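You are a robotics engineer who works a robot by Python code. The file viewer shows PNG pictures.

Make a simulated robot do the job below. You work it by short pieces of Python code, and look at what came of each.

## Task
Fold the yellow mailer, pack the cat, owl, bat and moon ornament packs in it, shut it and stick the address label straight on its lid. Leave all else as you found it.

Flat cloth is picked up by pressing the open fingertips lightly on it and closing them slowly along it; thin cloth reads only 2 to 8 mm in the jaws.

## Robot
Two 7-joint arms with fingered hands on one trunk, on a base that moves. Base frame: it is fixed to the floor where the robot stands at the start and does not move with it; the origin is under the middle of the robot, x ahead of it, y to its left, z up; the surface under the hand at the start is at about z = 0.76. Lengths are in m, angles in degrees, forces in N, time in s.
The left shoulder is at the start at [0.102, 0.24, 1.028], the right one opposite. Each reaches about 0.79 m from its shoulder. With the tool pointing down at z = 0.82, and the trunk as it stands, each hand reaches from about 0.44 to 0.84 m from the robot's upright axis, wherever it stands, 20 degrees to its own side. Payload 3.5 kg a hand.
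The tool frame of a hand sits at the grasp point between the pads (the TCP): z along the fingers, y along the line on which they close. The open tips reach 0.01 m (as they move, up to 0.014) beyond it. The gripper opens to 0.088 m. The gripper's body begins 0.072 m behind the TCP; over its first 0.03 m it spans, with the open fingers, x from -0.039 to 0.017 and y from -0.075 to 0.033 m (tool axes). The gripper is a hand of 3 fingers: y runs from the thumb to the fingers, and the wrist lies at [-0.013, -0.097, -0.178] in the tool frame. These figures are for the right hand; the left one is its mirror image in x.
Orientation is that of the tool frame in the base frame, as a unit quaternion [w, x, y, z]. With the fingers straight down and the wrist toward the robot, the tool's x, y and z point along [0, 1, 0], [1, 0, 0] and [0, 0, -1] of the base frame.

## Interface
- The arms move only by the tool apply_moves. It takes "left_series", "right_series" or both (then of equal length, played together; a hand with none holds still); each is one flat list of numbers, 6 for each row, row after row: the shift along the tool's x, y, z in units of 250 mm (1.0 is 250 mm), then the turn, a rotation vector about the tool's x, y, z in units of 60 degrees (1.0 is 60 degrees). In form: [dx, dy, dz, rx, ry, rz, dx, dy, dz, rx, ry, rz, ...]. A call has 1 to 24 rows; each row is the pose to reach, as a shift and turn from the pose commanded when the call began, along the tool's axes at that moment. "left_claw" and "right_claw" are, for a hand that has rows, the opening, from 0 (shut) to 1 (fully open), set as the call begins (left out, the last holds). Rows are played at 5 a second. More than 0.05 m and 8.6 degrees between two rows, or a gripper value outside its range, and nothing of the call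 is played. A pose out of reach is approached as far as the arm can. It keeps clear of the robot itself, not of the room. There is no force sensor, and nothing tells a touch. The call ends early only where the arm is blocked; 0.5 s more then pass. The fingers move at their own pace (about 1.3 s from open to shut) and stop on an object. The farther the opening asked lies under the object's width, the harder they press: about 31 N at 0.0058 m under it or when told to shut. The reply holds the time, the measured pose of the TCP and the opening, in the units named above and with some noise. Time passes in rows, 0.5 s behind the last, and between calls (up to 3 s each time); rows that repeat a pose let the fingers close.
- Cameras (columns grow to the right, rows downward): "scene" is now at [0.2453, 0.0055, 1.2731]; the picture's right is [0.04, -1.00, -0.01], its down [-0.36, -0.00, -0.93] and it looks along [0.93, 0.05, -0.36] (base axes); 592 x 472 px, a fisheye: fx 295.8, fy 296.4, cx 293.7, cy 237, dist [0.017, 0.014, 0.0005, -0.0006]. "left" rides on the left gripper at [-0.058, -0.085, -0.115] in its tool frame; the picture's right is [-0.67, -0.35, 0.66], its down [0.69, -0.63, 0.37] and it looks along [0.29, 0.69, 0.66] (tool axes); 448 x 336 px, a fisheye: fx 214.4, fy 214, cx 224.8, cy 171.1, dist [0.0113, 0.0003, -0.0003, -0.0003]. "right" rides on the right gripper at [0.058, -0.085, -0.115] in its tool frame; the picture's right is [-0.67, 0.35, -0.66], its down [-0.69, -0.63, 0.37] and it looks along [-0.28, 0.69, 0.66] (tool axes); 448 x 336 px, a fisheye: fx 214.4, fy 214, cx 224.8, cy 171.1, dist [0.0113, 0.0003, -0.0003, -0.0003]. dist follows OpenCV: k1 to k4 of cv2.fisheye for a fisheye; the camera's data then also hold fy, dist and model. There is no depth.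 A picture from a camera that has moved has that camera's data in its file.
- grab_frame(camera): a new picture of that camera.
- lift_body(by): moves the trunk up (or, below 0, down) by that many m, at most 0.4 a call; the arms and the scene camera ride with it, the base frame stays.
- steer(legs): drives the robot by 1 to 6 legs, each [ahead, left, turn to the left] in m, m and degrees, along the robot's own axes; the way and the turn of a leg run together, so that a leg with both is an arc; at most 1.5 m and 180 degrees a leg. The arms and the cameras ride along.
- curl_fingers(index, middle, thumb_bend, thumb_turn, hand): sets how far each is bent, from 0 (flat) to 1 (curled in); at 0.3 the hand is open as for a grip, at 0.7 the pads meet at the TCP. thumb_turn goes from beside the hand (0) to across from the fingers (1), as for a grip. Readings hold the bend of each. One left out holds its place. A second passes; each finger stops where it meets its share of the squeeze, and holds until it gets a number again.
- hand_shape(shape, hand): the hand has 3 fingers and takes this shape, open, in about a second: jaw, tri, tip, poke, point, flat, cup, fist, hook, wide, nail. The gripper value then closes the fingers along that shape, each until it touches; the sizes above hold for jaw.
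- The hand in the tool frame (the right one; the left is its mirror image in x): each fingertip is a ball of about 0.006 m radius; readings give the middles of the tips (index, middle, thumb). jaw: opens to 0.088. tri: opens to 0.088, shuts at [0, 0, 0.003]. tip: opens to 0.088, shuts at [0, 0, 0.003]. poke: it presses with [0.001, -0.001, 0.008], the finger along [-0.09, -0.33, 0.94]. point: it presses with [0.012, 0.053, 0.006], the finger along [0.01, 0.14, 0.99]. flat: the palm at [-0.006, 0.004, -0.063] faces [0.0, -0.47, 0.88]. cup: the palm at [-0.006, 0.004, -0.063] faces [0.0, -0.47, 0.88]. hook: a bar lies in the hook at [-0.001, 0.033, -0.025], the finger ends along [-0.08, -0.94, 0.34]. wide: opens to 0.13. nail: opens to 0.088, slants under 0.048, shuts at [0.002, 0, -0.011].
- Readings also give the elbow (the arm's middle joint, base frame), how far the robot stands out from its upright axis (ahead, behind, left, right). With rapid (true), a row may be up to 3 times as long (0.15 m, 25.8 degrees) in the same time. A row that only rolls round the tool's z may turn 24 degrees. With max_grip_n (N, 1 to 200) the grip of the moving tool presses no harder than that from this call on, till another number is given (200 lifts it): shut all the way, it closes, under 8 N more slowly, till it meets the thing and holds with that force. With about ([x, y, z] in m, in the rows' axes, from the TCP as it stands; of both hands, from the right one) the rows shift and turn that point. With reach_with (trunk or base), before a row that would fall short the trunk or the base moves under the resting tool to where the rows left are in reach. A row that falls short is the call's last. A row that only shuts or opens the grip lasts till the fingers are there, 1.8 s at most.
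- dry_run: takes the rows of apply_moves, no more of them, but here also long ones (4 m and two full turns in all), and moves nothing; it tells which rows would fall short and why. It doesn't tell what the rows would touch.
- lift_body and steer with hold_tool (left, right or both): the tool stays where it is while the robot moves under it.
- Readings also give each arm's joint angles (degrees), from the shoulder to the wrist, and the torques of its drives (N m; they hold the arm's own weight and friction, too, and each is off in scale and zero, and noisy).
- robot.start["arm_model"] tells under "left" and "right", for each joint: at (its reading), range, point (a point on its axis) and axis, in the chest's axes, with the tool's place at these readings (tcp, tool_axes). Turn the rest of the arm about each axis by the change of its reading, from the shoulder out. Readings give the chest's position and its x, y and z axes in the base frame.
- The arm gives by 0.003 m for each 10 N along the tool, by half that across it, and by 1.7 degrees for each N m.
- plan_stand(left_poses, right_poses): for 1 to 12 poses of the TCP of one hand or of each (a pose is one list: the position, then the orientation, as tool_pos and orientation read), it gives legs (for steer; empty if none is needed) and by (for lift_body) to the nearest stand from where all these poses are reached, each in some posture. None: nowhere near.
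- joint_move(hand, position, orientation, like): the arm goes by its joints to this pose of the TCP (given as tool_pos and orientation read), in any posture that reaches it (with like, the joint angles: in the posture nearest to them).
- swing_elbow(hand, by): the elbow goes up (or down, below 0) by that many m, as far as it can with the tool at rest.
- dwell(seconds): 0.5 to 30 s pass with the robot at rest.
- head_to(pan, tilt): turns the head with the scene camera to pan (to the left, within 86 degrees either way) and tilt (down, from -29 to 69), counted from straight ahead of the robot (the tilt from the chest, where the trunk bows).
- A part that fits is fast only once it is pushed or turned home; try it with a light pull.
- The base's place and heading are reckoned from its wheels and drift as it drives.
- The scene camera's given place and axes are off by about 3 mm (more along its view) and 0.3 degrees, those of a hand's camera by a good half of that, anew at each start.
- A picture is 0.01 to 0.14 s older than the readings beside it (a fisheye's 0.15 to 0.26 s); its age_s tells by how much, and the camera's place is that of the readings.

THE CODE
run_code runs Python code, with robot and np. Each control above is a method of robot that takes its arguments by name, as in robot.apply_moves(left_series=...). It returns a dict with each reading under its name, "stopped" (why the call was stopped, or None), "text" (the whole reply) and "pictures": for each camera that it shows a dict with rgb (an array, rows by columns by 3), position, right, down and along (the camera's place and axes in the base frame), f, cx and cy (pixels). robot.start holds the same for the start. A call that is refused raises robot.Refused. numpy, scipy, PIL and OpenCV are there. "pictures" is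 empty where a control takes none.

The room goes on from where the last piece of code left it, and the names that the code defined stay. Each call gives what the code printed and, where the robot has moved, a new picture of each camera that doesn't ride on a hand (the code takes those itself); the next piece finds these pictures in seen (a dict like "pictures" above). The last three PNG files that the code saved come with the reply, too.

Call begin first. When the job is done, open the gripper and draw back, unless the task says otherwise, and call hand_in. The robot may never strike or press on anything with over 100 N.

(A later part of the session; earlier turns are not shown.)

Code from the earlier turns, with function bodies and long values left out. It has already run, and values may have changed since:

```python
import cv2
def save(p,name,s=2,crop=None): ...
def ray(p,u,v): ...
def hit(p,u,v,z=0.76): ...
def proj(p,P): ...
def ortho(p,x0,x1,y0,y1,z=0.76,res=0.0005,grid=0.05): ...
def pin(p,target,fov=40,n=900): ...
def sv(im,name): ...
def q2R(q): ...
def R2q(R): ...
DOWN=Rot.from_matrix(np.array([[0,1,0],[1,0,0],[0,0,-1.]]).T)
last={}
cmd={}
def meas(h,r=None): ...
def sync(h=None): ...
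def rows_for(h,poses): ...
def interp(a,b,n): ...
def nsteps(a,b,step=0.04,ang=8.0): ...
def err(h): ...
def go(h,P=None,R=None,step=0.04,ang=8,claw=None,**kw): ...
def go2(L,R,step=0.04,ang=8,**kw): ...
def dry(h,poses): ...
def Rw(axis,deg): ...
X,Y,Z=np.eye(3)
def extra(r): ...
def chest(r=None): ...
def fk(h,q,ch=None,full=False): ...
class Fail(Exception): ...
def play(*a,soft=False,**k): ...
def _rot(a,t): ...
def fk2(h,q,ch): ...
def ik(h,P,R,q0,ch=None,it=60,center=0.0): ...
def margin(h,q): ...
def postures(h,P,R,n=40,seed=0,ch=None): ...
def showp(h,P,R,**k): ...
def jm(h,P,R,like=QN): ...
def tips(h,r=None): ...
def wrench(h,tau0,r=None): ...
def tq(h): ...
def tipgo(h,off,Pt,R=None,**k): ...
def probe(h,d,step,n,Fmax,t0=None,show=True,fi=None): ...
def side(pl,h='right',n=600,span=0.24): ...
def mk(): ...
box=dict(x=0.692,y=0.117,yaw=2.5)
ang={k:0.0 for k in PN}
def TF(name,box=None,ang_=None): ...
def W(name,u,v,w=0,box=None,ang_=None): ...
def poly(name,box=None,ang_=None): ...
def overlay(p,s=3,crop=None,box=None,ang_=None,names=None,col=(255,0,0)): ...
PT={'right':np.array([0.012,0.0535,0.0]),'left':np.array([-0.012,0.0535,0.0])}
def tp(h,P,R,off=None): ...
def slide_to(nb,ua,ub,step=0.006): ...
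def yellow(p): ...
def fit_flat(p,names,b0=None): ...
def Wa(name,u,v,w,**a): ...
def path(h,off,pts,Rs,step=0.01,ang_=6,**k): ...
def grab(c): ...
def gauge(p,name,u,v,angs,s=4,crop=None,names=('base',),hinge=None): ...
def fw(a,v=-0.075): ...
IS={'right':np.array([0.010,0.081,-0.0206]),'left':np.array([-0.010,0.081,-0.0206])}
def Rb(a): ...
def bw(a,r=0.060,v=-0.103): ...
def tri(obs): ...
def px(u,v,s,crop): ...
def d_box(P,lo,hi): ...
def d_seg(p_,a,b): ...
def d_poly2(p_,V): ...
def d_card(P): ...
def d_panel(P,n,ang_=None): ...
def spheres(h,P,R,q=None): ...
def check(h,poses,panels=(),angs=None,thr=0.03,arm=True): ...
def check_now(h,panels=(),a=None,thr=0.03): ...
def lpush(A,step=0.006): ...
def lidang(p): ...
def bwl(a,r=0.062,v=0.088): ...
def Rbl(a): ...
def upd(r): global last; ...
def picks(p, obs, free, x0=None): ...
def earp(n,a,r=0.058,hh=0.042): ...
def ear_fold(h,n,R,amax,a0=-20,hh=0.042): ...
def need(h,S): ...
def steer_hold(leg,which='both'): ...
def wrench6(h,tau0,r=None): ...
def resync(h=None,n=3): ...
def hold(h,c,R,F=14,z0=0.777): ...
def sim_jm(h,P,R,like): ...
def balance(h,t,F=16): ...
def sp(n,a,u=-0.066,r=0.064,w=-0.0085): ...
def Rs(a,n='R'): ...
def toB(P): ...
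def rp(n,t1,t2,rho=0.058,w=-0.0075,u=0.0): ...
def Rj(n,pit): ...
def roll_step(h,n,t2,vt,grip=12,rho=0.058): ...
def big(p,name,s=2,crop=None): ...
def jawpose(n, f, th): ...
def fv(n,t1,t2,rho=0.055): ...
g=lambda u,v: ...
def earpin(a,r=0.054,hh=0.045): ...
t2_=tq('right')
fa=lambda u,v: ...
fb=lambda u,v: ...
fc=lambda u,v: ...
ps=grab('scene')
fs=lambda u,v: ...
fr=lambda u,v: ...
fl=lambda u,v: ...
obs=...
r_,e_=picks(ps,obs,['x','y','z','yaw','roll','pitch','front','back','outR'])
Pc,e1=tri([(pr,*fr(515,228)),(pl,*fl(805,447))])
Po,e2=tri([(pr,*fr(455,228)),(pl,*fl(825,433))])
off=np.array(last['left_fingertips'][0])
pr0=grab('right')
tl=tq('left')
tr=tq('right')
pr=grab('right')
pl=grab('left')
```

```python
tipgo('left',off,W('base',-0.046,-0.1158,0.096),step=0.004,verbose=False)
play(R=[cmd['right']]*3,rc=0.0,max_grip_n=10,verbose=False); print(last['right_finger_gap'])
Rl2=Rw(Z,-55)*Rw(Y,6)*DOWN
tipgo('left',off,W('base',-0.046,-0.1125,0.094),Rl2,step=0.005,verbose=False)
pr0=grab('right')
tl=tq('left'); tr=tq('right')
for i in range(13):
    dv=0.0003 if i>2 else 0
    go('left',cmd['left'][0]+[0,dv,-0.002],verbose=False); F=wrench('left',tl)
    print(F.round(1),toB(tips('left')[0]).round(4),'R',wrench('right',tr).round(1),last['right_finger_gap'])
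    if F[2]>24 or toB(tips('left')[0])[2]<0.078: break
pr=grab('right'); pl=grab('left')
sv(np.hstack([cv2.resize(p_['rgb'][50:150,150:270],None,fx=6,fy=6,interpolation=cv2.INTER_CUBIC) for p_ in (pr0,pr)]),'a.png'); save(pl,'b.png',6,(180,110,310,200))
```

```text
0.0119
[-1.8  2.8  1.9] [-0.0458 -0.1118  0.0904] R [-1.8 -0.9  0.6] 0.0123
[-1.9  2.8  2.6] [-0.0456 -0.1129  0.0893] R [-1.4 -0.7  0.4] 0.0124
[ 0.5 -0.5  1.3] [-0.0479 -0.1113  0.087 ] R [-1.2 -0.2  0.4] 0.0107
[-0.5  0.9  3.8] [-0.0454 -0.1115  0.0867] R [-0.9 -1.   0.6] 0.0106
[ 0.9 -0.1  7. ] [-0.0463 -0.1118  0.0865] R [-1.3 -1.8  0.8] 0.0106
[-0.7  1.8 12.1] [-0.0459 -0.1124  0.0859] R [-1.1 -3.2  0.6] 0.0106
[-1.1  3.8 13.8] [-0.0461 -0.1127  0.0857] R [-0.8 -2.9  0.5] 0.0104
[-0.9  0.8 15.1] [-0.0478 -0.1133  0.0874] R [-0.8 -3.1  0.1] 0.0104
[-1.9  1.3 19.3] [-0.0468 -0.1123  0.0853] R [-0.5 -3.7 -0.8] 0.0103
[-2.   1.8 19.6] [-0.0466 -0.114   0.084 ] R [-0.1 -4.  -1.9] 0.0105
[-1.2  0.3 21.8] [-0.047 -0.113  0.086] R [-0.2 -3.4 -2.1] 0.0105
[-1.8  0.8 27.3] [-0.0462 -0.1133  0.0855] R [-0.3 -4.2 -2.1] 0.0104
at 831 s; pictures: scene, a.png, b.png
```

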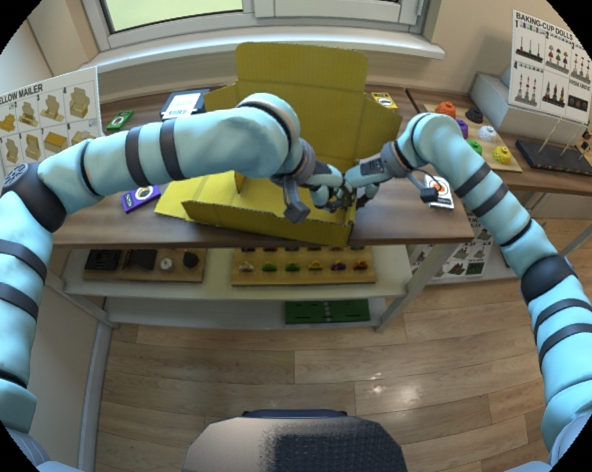

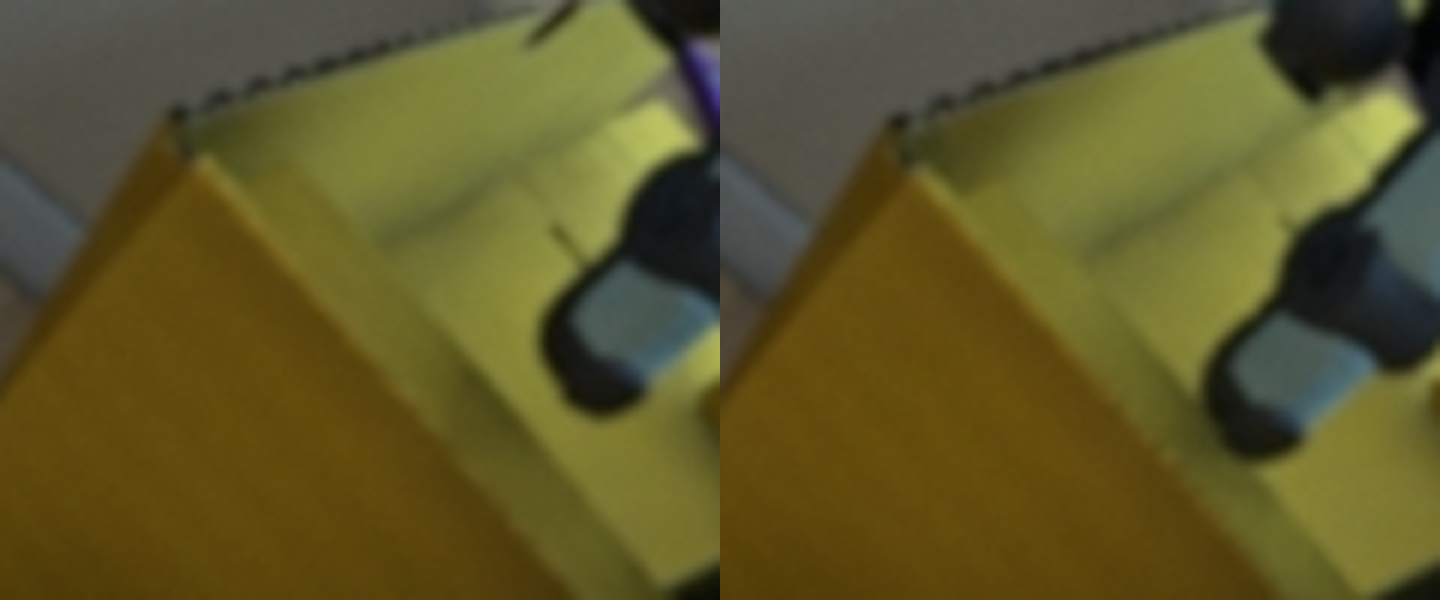

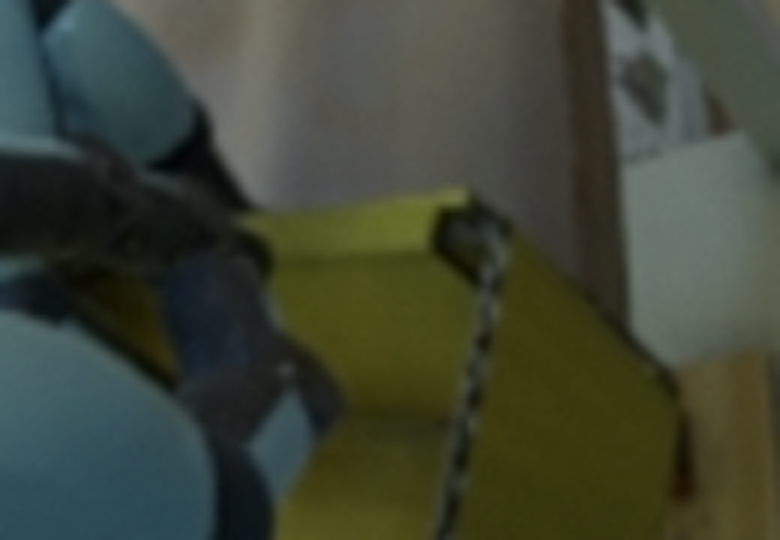

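```python
for i in range(2):
    go('left',cmd['left'][0]+[0,0.0003,-0.002],verbose=False); F=wrench('left',tl); print(F.round(1),toB(tips('left')[0]).round(4))
pr1=grab('right')
for c in (0.14,0.22,0.32):
    play(R=[cmd['right']]*2,rc=c,verbose=False); print(c,last['right_finger_gap'],toB(tips('right')).round(4).tolist())
pr=grab('right'); pl=grab('left'); ps=grab('scene')
sv(np.hstack([cv2.resize(p_['rgb'][50:150,150:270],None,fx=6,fy=6,interpolation=cv2.INTER_CUBIC) for p_ in (pr1,pr)]),'a.png'); save(pl,'b.png',6,(180,110,310,200)); save(ps,'c.png',10,(310,160,390,255))
```

```text
[-3.   1.3 29.7] [-0.0491 -0.1126  0.084 ]
[-2.9  0.3 33.4] [-0.0476 -0.111   0.0863]
0.14 0.0117 [[-0.0092, -0.1081, 0.0269], [0.0053, -0.1092, 0.0254], [-0.0016, -0.128, 0.0251]]
0.22 0.0165 [[-0.0092, -0.108, 0.0262], [0.0042, -0.1043, 0.0252], [-0.0021, -0.1296, 0.0256]]
0.32 0.0276 [[-0.0102, -0.102, 0.0261], [0.0045, -0.1004, 0.0253], [-0.0002, -0.1417, 0.0243]]
at 837 s; pictures: scene, a.png, b.png, c.png
```

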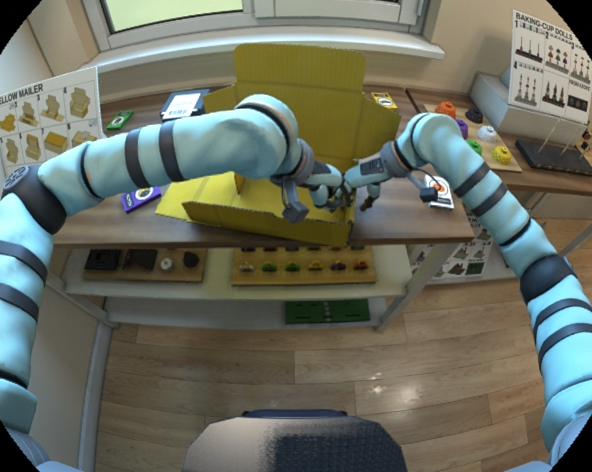

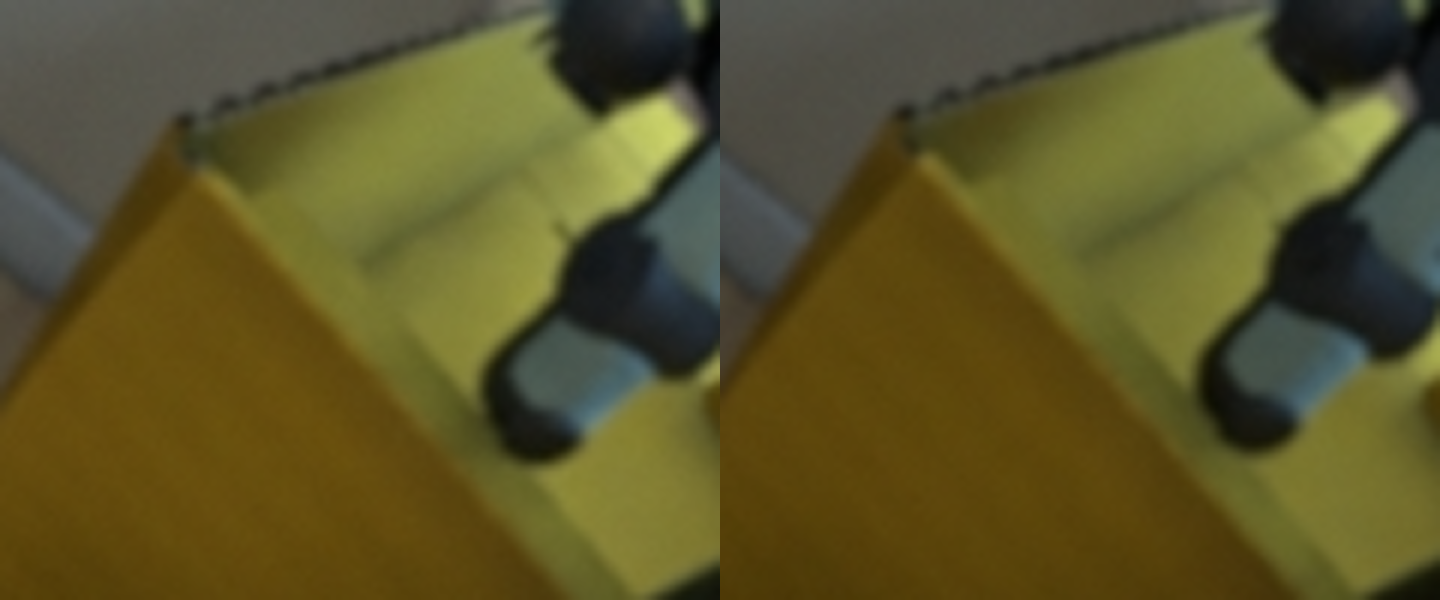

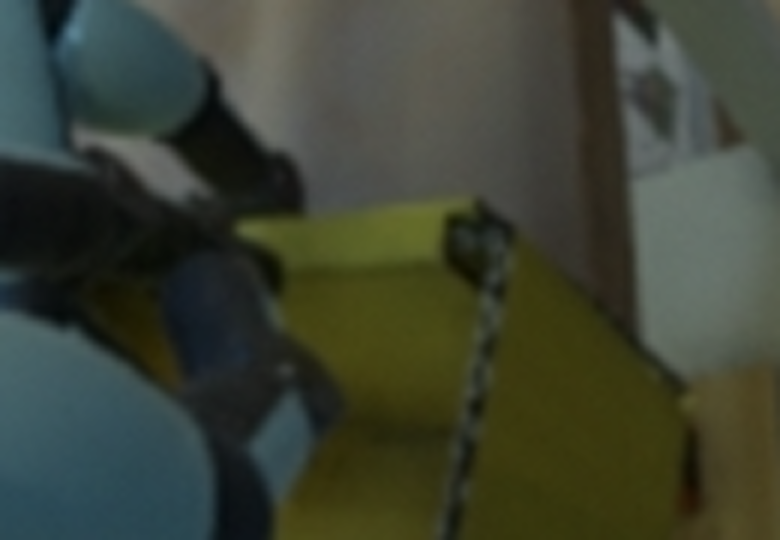

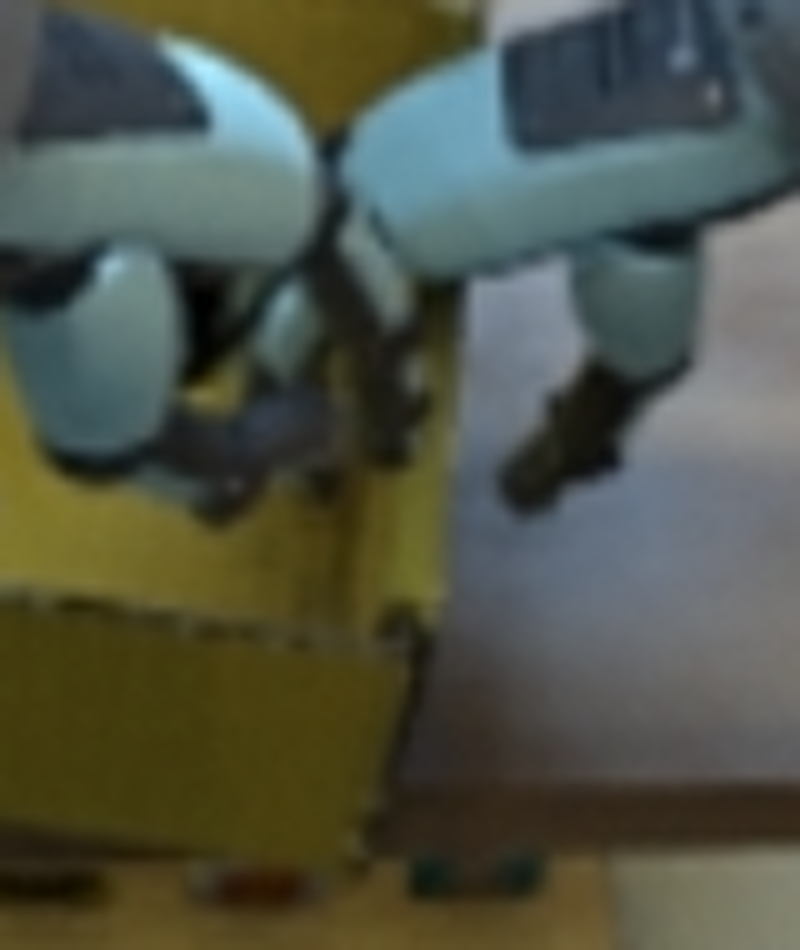

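```python
play(R=[cmd['right']]*2,rc=0.45,verbose=False)
tipgo('left',off,W('base',-0.046,-0.1115,0.094),step=0.003,verbose=False)
tipgo('left',off,W('base',-0.05,-0.09,0.12),step=0.02,verbose=False)
pr=grab('right'); pl=grab('left')
tipgo('left',off,W('base',-0.05,0.05,0.14),Rw(Z,-70)*DOWN,step=0.03,verbose=False)
ps=grab('scene')
save(pr,'a.png',6,(150,50,270,150)); save(pl,'b.png',6,(180,110,310,200)); save(ps,'c.png',10,(310,160,390,255))
```

```text
at 842 s; pictures: scene, a.png, b.png, c.png
```

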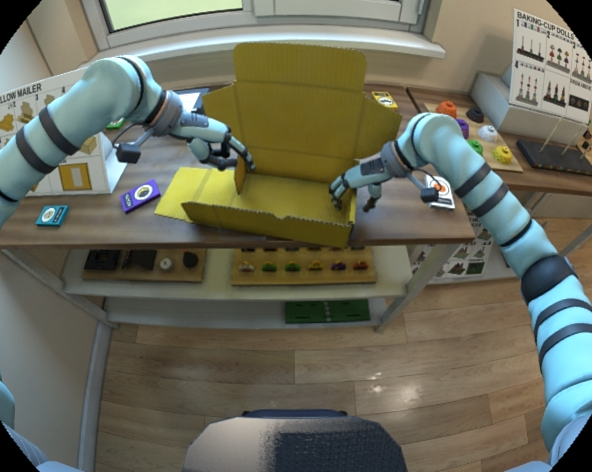

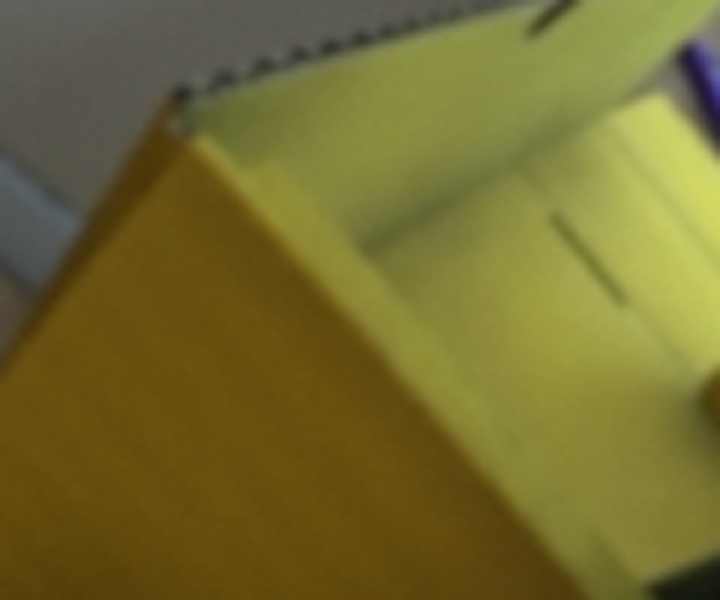

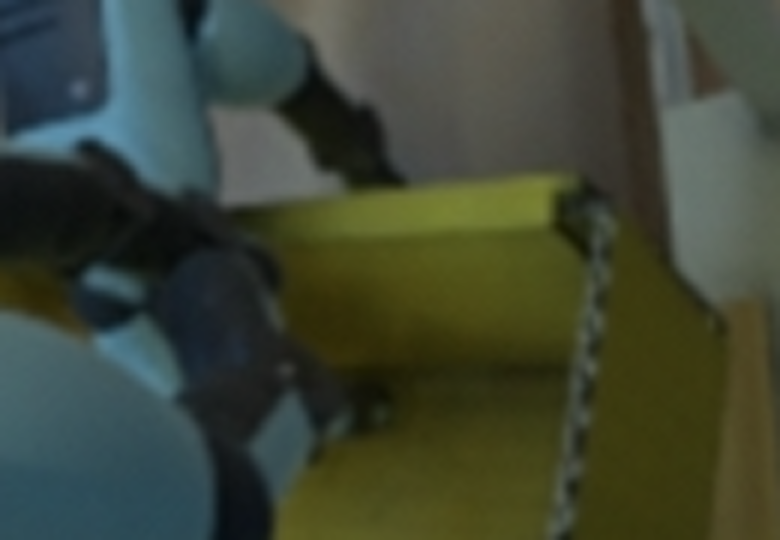

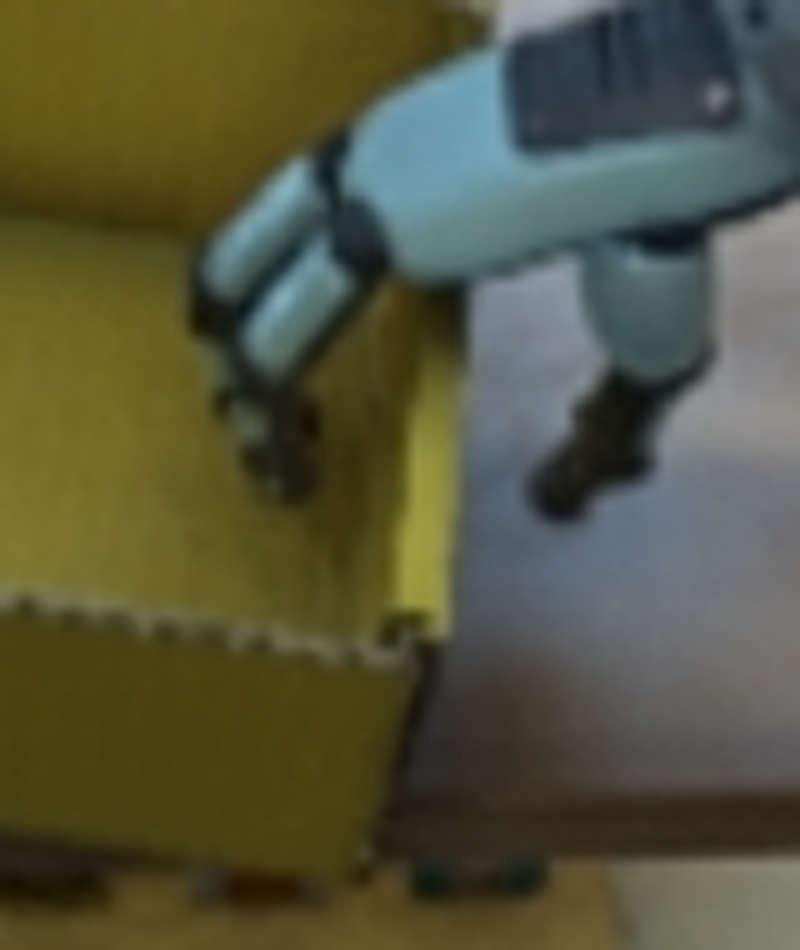

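```python
ang.update(outR=90,stR=90,inR=92,front=84.5,back=91)
sv(overlay(ps,3,(130,20,450,260),names=['back','base','front','feL','lid','tuck','stR','outL','inL']),'a.png')
tb={'x':0.553,'y':0.068,'yaw':10}
Pp=W('base',0,-0.1165,0.04); Rp_=Rj('R',0)
mid={**box,'y':box['y']-0.05}
S=[(Pp,Rp_),(W('base',0,-0.1165,0.04,box=mid),Rp_),(W('base',0,-0.1165,0.04,box=tb),Rw(Z,100)*DOWN)]
print(S[-1][0]); print(dry('right',S)['text']); check('right',S)
print(W('inL',-0.071,0.2825,box=tb),W('inL',0.071,0.2825,box=tb),W('outL',-0.078,0.1985,box=tb))
```

```text
[ 0.57323001 -0.0467301   0.8012    ]
every row is in reach
right fingertips at the last pose, as now bent (base frame): [[0.564, -0.023, 0.799], [0.577, -0.021, 0.798], [0.578, -0.074, 0.799]]
0 [ 67.  44. -35.  88. 110. -89.  -8.]  []
1 [ 64.  50. -32.  88. 115. -91. -13.]  []
2 [  74.   40.  -33.   64.  129. -110.  -34.]  []
[0.43402304 0.33387917 0.7612    ] [0.57386574 0.35853721 0.7612    ] [0.44171583 0.24993978 0.7612    ]
at 842 s; pictures: scene, a.png
```

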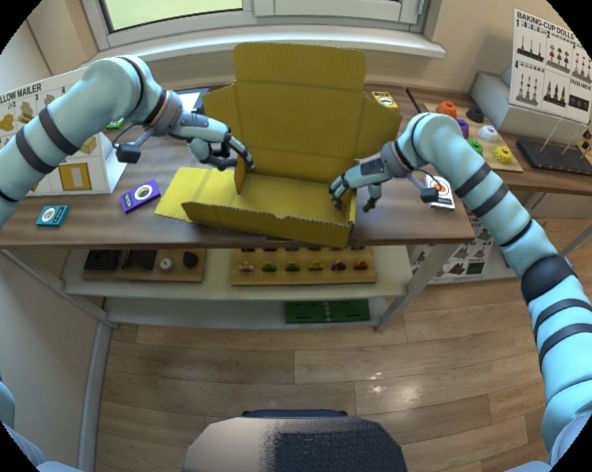

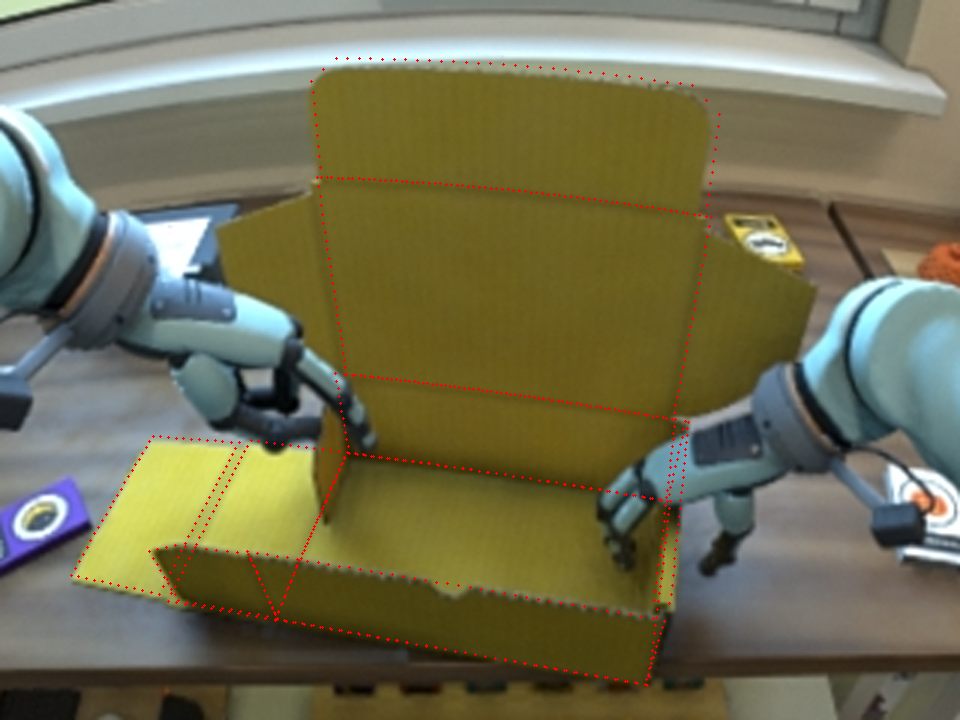

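```python
go('left',[0.46,0.30,0.93],Rw(Z,-75)*DOWN,step=0.04,verbose=False)
go('right',*S[0],step=0.01,verbose=False)
play(R=[S[0]]*3,rc=0.0,max_grip_n=18); t=tq('right')
go('right',*S[1],step=0.008,verbose=False)
go('right',*S[2],step=0.008,ang=2.5); print(wrench('right',t).round(1))
play(R=[S[2]]*3,rc=0.45,verbose=False)
box.update(tb)
ps=grab('scene')
sv(overlay(ps,3,(130,20,450,280),names=['back','base','front','feL','lid','tuck','stR','outL','inL']),'a.png')
```

```text
right at [ 5.410e-01 -7.000e-04  8.024e-01] err mm [-1.  -1.4  1.2] ang [0.5 0.2 0.1] gap 0.0044
right at [ 0.5736 -0.0477  0.8024] err mm [ 0.4 -1.   1.2] ang [ 0.2  0.1 -0.2] gap 0.0048
[-0.4 -0.  -2. ]
at 853 s; pictures: scene, a.png
```

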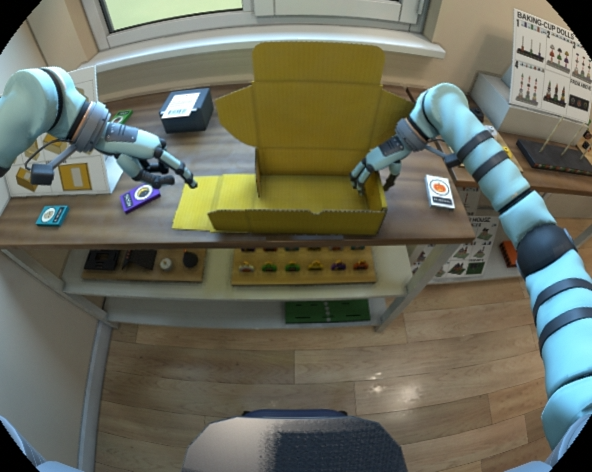

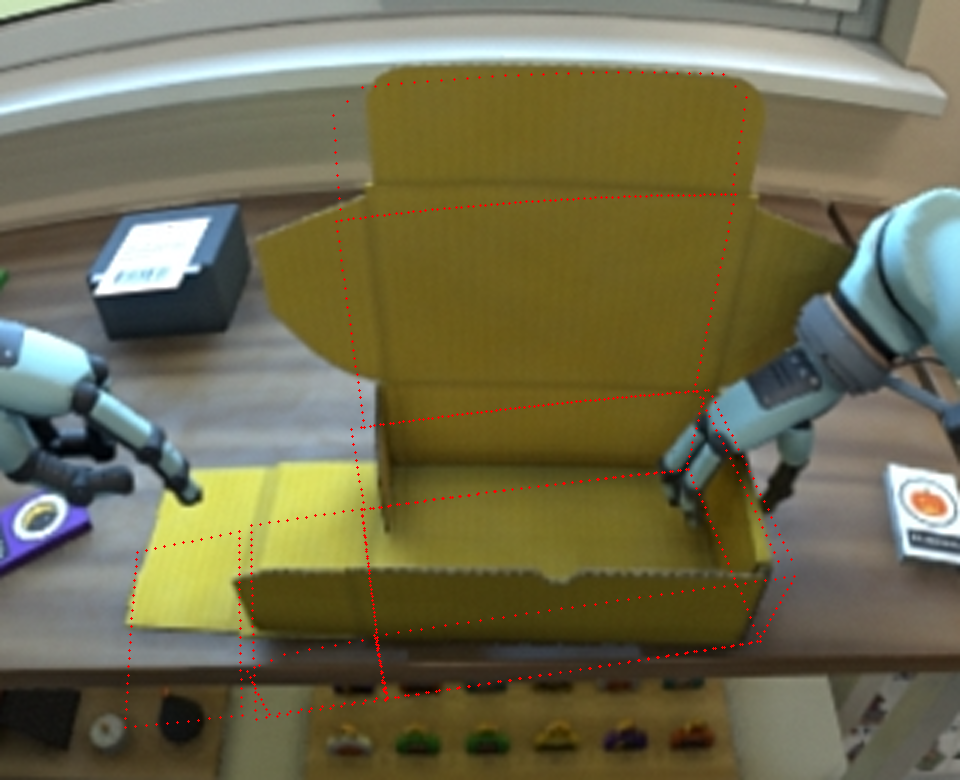

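```python
fs=lambda u,v: px(u,v,3,(130,20))
obs=[('inL',-0.071,0.2825,fs(126,625)),('outL',0.078,0.1985,fs(278,463)),('base',-0.0772,-0.1195,fs(741,641)),('front',-0.1547,-0.1178,fs(768,577)),('dfL',0.2747,0.179,fs(254,241)),('lid',0.3047,-0.1095,fs(756,197)),('lid',0.3047,0.1095,fs(366,184)),('back',0.0772,0.1178,fs(393,464)),('feL',-0.1372,0.19,fs(234,582))]
r_,e_=picks(ps,obs,['x','y','yaw','front','back']); print(r_,e_)
box.update({k:r_[k] for k in('x','y','yaw')}); ang.update(front=r_['front'],back=r_['back'])
go('right',cmd['right'][0]+[0,0,0.075],step=0.02,verbose=False)
Rh=Rw(Z,box['yaw']+77)*DOWN
c=W('base',0.005,-0.015)
go('right',[c[0],c[1],0.87],Rh,step=0.03,claw=1.0,max_grip_n=200,verbose=False)
check('right',[([c[0],c[1],0.77],Rh)],panels=['lid','dfR','stR','outR','front'],thr=0.04)
```

```text
{'x': 0.5767, 'y': 0.0683, 'yaw': -0.8202, 'front': 84.9353, 'back': 92.3931} 2.1
0 [ 72.  33. -39.  73. 103. -84. -13.]  [(13, 'wrist', 'dfR'), (14, 'wrist', 'lid'), (26, 'link7', 'lid'), (32, 'link7', 'dfR')]
at 855 s; pictures: scene
```

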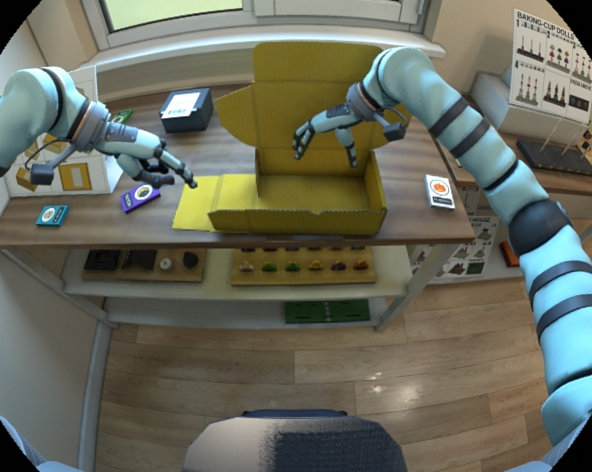

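```python
save(grab('scene'),'a.png',8,(330,135,410,245))
c=W('base',-0.003,-0.012)
go('right',[c[0],c[1],0.85],Rh,verbose=False)
t0r=hold('right',c,Rh,F=15); balance('right',t0r,F=18)
Re=Rw(Z,box['yaw']-80)*DOWN
AA=[-20,0,45,90,115,138]
poses=[(earp('feL',a)-Re.apply(PT['left']),Re) for a in AA]
print([toB(earp('feL',a)).round(3).tolist() for a in AA])
check('left',poses,panels=['front','feL','beL','lid','dfL'],angs=[{'feL':max(a,0)} for a in AA],thr=0.04); need('left',poses)
print(last['left_fingertips'])
```

```text
hold [-2.8 -5.3 17. ] tool moment [-0.81 -0.39  0.34] [0.5735 0.0563 0.763 ] [[0.58, 0.102, 0.769], [0.595, 0.101, 0.768], [0.562, 0.004, 0.766]]
  F [-2.8 -5.3 17. ] 17.9 Mx -0.81
  F [-3.3 -5.4 16.2] 17.0 Mx -0.63
  F [-2.  -4.7 16.9] 17.3 Mx -0.38
  F [-4.4 -5.1 17.4] 17.4 Mx 0.19
[[-0.108, 0.17, 0.039], [-0.089, 0.176, 0.041], [-0.046, 0.164, 0.045], [-0.023, 0.126, 0.047], [-0.025, 0.1, 0.047], [-0.036, 0.08, 0.046]]
0 [ 64.  69. -46. 104. 122. -72. -20.]  [(36, 'palm3', 'feL')]
1 [ 64.  66. -43.  99. 123. -77. -21.]  [(37, 'palm3', 'feL')]
2 [ 68.  57. -41.  87. 123. -85. -21.]  []
3 [ 71.  49. -41.  81. 119. -87. -18.]  []
4 [ 72.  46. -40.  82. 116. -88. -15.]  []
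5 [ 71.  44. -40.  85. 113. -88. -11.]  [(39, 'palm3', 'feL')]
[[-0.0109, 0.0524, -0.0002], [0.0086, -0.0055, -0.0478], [-0.0154, 0.026, -0.0233]]
at 867 s; pictures: scene, a.png
```

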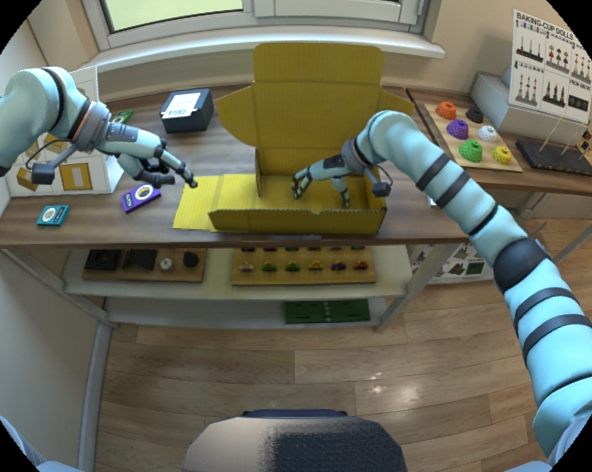

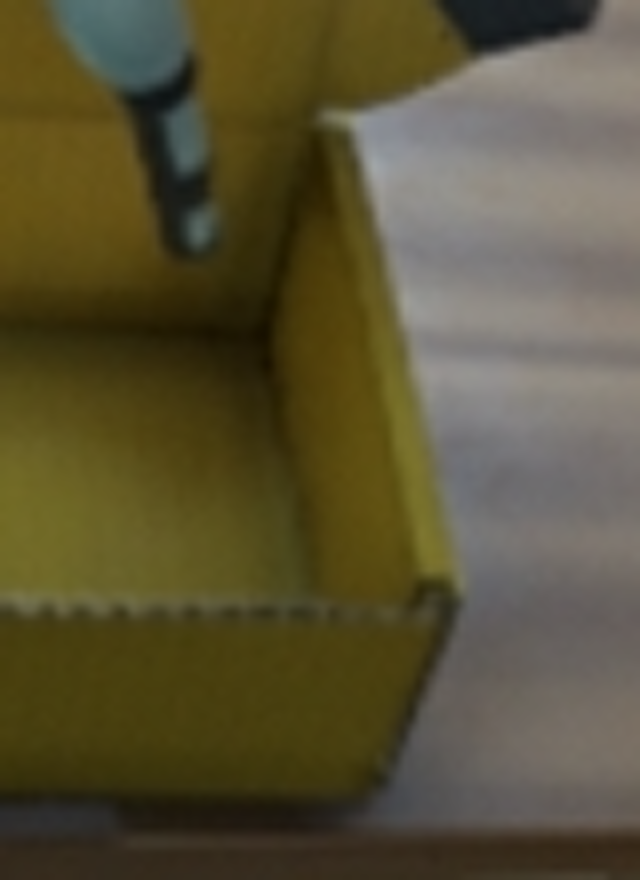

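```python
go('left',poses[0][0]+[0,0,0.08],Re,step=0.03,verbose=False)
t=ear_fold('left','feL',Re,138)
path('left',PT['left'],[earp('feL',a) for a in (120,100,80,60)],Re,step=0.012,verbose=False)
go('left',cmd['left'][0]+[0,0.02,0.08],step=0.03,verbose=False)
ps=grab('scene'); pl=grab('left'); pr=grab('right')
ang['feL']=90
sv(overlay(ps,6,(165,130,330,245),names=['base','front','feL','beL','outL']),'a.png'); sv(overlay(pl,2.5,names=['base','feL','beL','front']),'b.png')
```

```text
40 [-1.   0.4 -2.4]
95 [-0.8  2.9 -3. ]
138 [-0.8  3.5 -2.1]
at 882 s; pictures: scene, a.png, b.png
```

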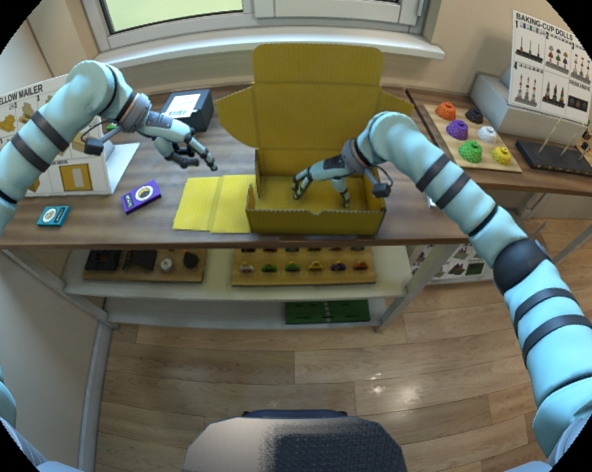

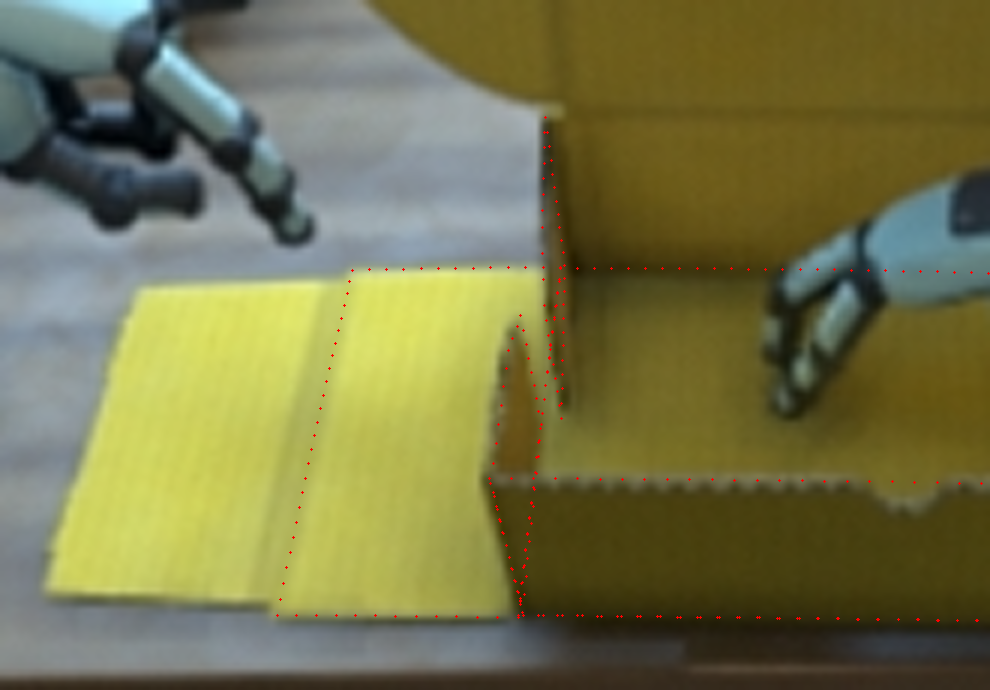

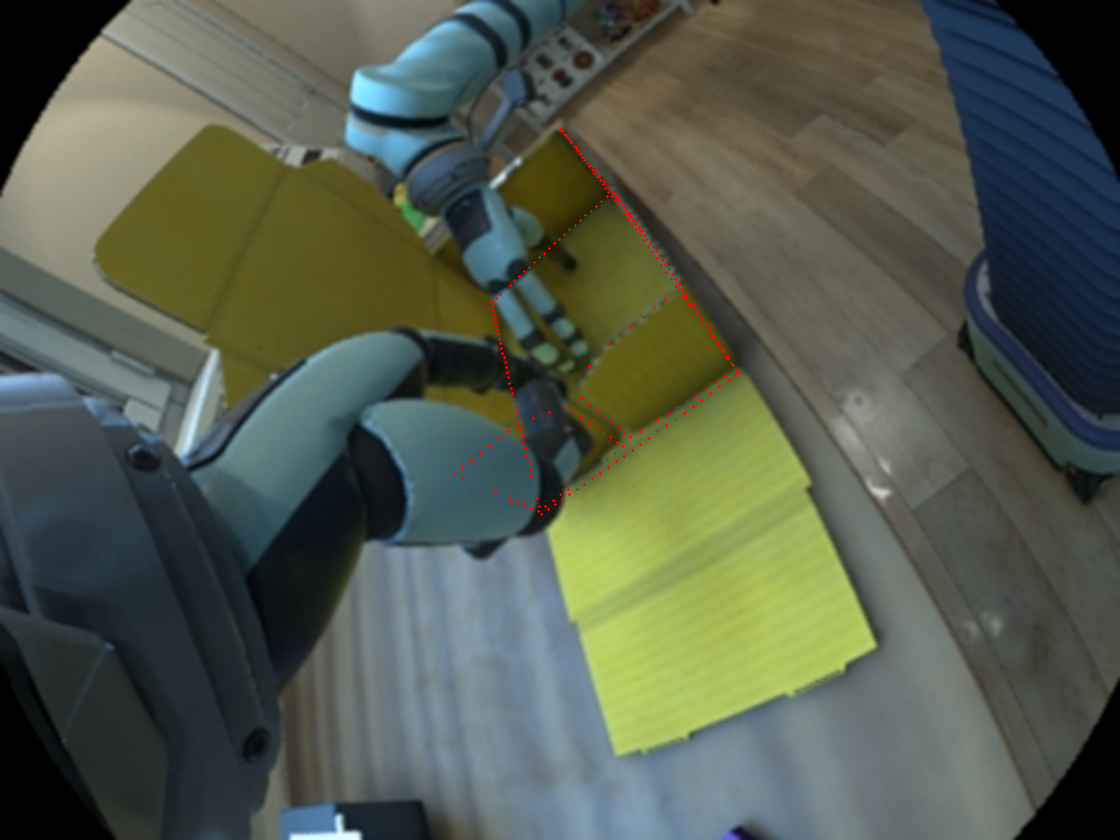

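```python
go('right',cmd['right'][0]+[0,0,0.02],step=0.006,verbose=False)
go('right',W('base',-0.03,-0.05,0.115),Rh,step=0.025,verbose=False)
upd(robot.hand_shape(shape='jaw',hand='left'))
Rq=Rw(Z,-15)*DOWN
P0=W('base',-0.083,0.075,0.055)
P1=P0+[-0.052,-0.004,0]
S=[(P0+[0,0,0.06],Rq),(P0,Rq),(P1,Rw(Z,-8)*DOWN),(P1+[0,0,0.06],Rw(Z,-8)*DOWN)]
check('left',S); need('left',S)
go('left',*S[0],step=0.03,claw=0.25,verbose=False); go('left',*S[1],step=0.02,verbose=False)
go('left',*S[2],step=0.006,verbose=False)
go('left',P1+[0.006,0,0],verbose=False); go('left',P1+[0.006,0,0.06],step=0.02,verbose=False)
go('left',[0.42,0.36,0.88],Rw(Z,-45)*DOWN,step=0.03,verbose=False)
ps=grab('scene'); save(ps,'a.png',3,(130,20,450,280))
```

```text
0 [ 99.  51. -72. 116.  85. -93. 103.]  []
1 [ 92.  48. -74. 115.  75. -90. 103.]  []
2 [  94.   47.  -77.  125.   79. -104.  126.]  []
3 [ 105.   50.  -76.  126.   90. -104.  126.]  []
at 898 s; pictures: scene, a.png
```

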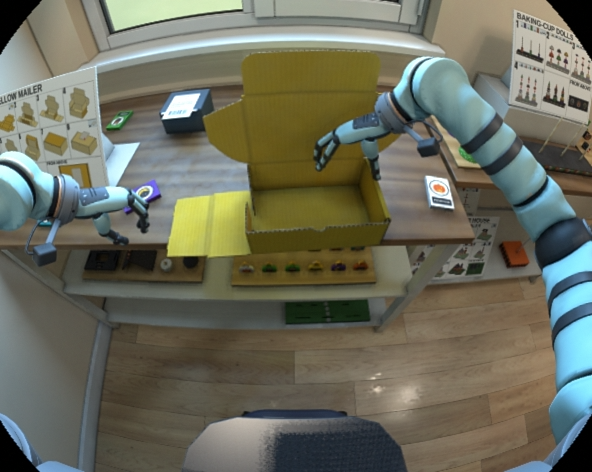

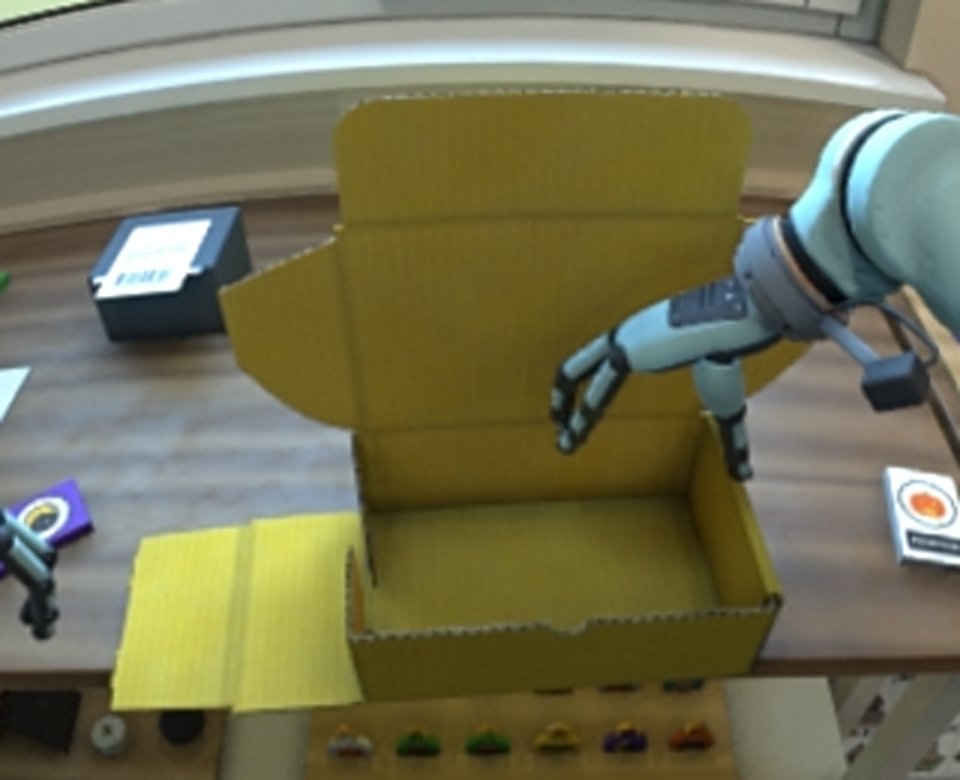

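```python
obs=[('inL',-0.071,0.2825,fs(112,708)),('outL',0.078,0.1985,fs(253,519)),('outL',-0.078,0.1985,fs(233,712)),('base',-0.0772,-0.1195,fs(752,674)),('front',-0.1547,-0.1178,fs(779,604)),('dfL',0.2747,0.179,fs(219,291)),('lid',0.3047,0.1095,fs(334,227)),('back',0.0772,0.1178,fs(372,512)),('front',-0.1547,0.1178,fs(349,637))]
r_,e_=picks(ps,obs,['x','y','yaw','front','back']); print(r_,e_)
box.update({k:r_[k] for k in('x','y','yaw')}); ang.update(front=r_['front'],back=r_['back'])
Rh=Rw(Z,box['yaw']+72)*DOWN*Rw(X,-3)
c=W('base',0.0,-0.008)
check('right',[([c[0],c[1],0.77],Rh)],panels=['lid','dfR','stR','outR','front'],thr=0.04)
AA=[-12,0,10,20,35,50,65,80,90]
poses=[(sp('L',a)-Rs(a,'L').apply(IS['left']),Rs(a,'L')) for a in AA]
print([sp('L',a).round(3).tolist() for a in AA])
check('left',poses,panels=['front','outL','inL','lid','dfL'],angs=[{'outL':max(a,0)} for a in AA],thr=0.04); print(dry('left',poses)['text'])
```

```text
{'x': 0.5413, 'y': 0.0727, 'yaw': 4.7438, 'front': 86.9551, 'back': 92.1643} 2.0
0 [ 67.  36. -39.  85. 101. -81.  -8.]  [(29, 'cam', 'front'), (31, 'wrist', 'dfR'), (31, 'wrist', 'lid'), (37, 'cam', 'stR')]
[[0.461, 0.247, 0.74], [0.46, 0.25, 0.753], [0.46, 0.251, 0.764], [0.46, 0.249, 0.775], [0.461, 0.243, 0.791], [0.462, 0.234, 0.805], [0.463, 0.221, 0.816], [0.464, 0.206, 0.823], [0.465, 0.195, 0.825]]
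0 [ 25.  72. -45. 121.  15. -16.  50.]  [(18, 'palm3', 'inL'), (37, 'palm2', 'inL'), (37, 'palm3', 'outL')]
1 [ 25.  74. -44. 123.  17. -16.  51.]  [(19, 'palm3', 'inL'), (39, 'palm2', 'inL')]
2 [ 28.  77. -45. 125.  20. -17.  51.]  [(17, 'palm3', 'inL'), (36, 'palm2', 'inL')]
3 [ 30.  79. -46. 126.  23. -17.  51.]  [(18, 'palm3', 'inL'), (37, 'palm2', 'inL')]
4 [ 36.  82. -50. 128.  28. -18.  49.]  [(24, 'palm3', 'inL')]
5 [ 48.  86. -59. 129.  38. -19.  45.]  [(33, 'palm3', 'inL')]
6 [ 61.  87. -68. 130.  52. -22.  38.]  []
7 [ 70.  85. -72. 130.  65. -27.  31.]  []
8 [ 73.  83. -72. 129.  72. -32.  28.]  []
every row is in reach
left fingertips at the last pose, as now bent (base frame): [[0.436, 0.246, 0.791], [0.447, 0.254, 0.791], [0.42, 0.278, 0.786]]
at 898 s; pictures: scene
```

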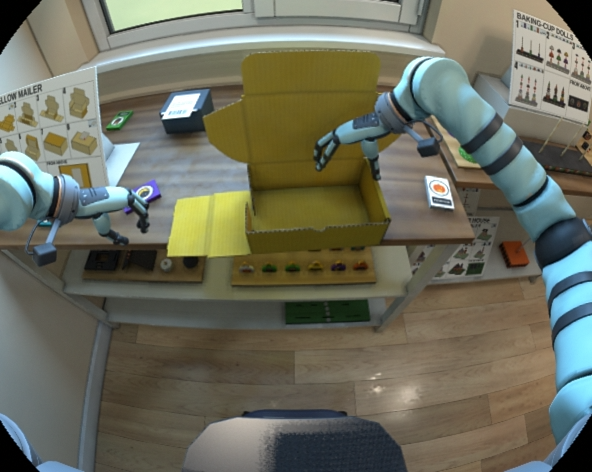

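```python
go('right',W('base',-0.02,-0.03,0.12),Rh,verbose=False)
go('left',[0.45,0.36,0.90],verbose=False)
steer_hold([-0.035,-0.035,0]); resync()
go('right',[c[0],c[1],0.85],Rh,verbose=False)
t0r=hold('right',c,Rh,F=15); balance('right',t0r,F=18)
play(L=[cmd['left']],max_grip_n=200,verbose=False)
upd(robot.hand_shape(shape='point',hand='left')); upd(robot.dwell(seconds=0.5))
Rk=Rw(Z,-35)*Rw(Y,-20)*DOWN
lp=lambda a,v=0.075,h=0.115: Wa('lid',0.1547+h,v,0.0065,lid=a)
poses=[(lp(a)-Rk.apply(PT['left']),Rk) for a in (15,0,-15,-30)]
check('left',poses,panels=['lid','tuck','dfL'],angs=[{'lid':min(a,0)} for a in (15,0,-15,-30)],thr=0.04); print(dry('left',poses)['text'])
```

```text
{} [-0.0789, 0.0713, -0.1] None
left at [0.4509 0.3606 0.8986] err mm [ 0.9  0.6 -1.4] ang [-0.   0.1 -0.1] gap 0.0232
right at [0.5221 0.0383 0.8816] err mm [-1.7 -2.8  0.4] ang [0.2 0.3 0.1] gap 0.0867
hold [-4.7 -0.8 14.9] tool moment [-0.35 -0.96  0.59] [0.542  0.0647 0.763 ] [[0.548, 0.114, 0.771], [0.563, 0.113, 0.77], [0.531, 0.017, 0.769]]
  F [-4.7 -0.8 14.9] 15.4 Mx -0.35
  F [-3.   1.7 19.1] 18.7 Mx 0.35
  F [ 0.7  1.4 19.8] 18.8 Mx 1.01
  F [-1.3 -3.2 17.4] 17.3 Mx 0.22
0 [ 85.  69. -58. 111.  74. -52.  53.]  []
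1 [ 86.  66. -58. 104.  78. -51.  45.]  [(23, 'palm3', 'tuck'), (27, 'palm3', 'lid'), (30, 'palm3', 'dfL')]
2 [ 87.  63. -58.  96.  81. -50.  38.]  [(35, 'palm3', 'tuck'), (36, 'palm3', 'lid'), (37, 'palm3', 'dfL')]
3 [ 87.  59. -57.  87.  84. -48.  30.]  []
every row is in reach
left fingertips at the last pose, as now bent (base frame): [[0.657, 0.158, 0.944], [0.609, 0.216, 0.969], [0.628, 0.175, 0.956]]
at 916 s; pictures: scene
```

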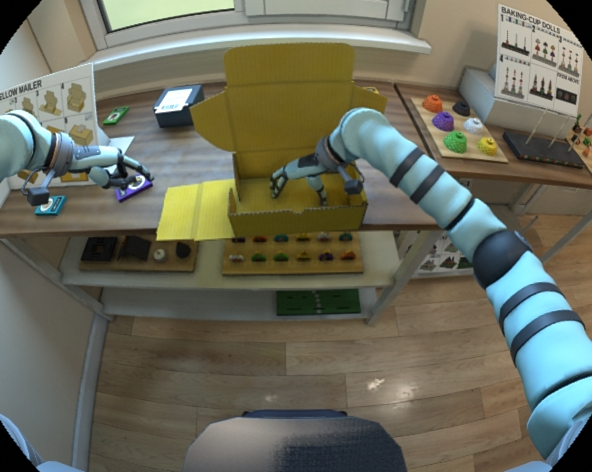

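```python
go('left',cmd['left'][0]+[0,-0.03,0.06],verbose=False)
go('left',*poses[0],step=0.03,verbose=False); t=tq('left')
path('left',PT['left'],[lp(a) for a in (0,-14,-28)],Rk,step=0.01,verbose=False); print(wrench('left',t).round(1))
p1=grab('scene')
path('left',PT['left'],[lp(15)],Rk,step=0.02,verbose=False)
go('left',[0.43,0.33,0.92],Rs(0,'L'),step=0.03,verbose=False)
ps=grab('scene')
sv(overlay(ps,3,(130,20,450,280),names=['back','base','front','lid','tuck','dfL','outL','inL']),'a.png'); save(p1,'b.png',2,(130,20,450,280))
```

```text
[-0.4 -1.2 -2.2]
at 927 s; pictures: scene, a.png, b.png
```

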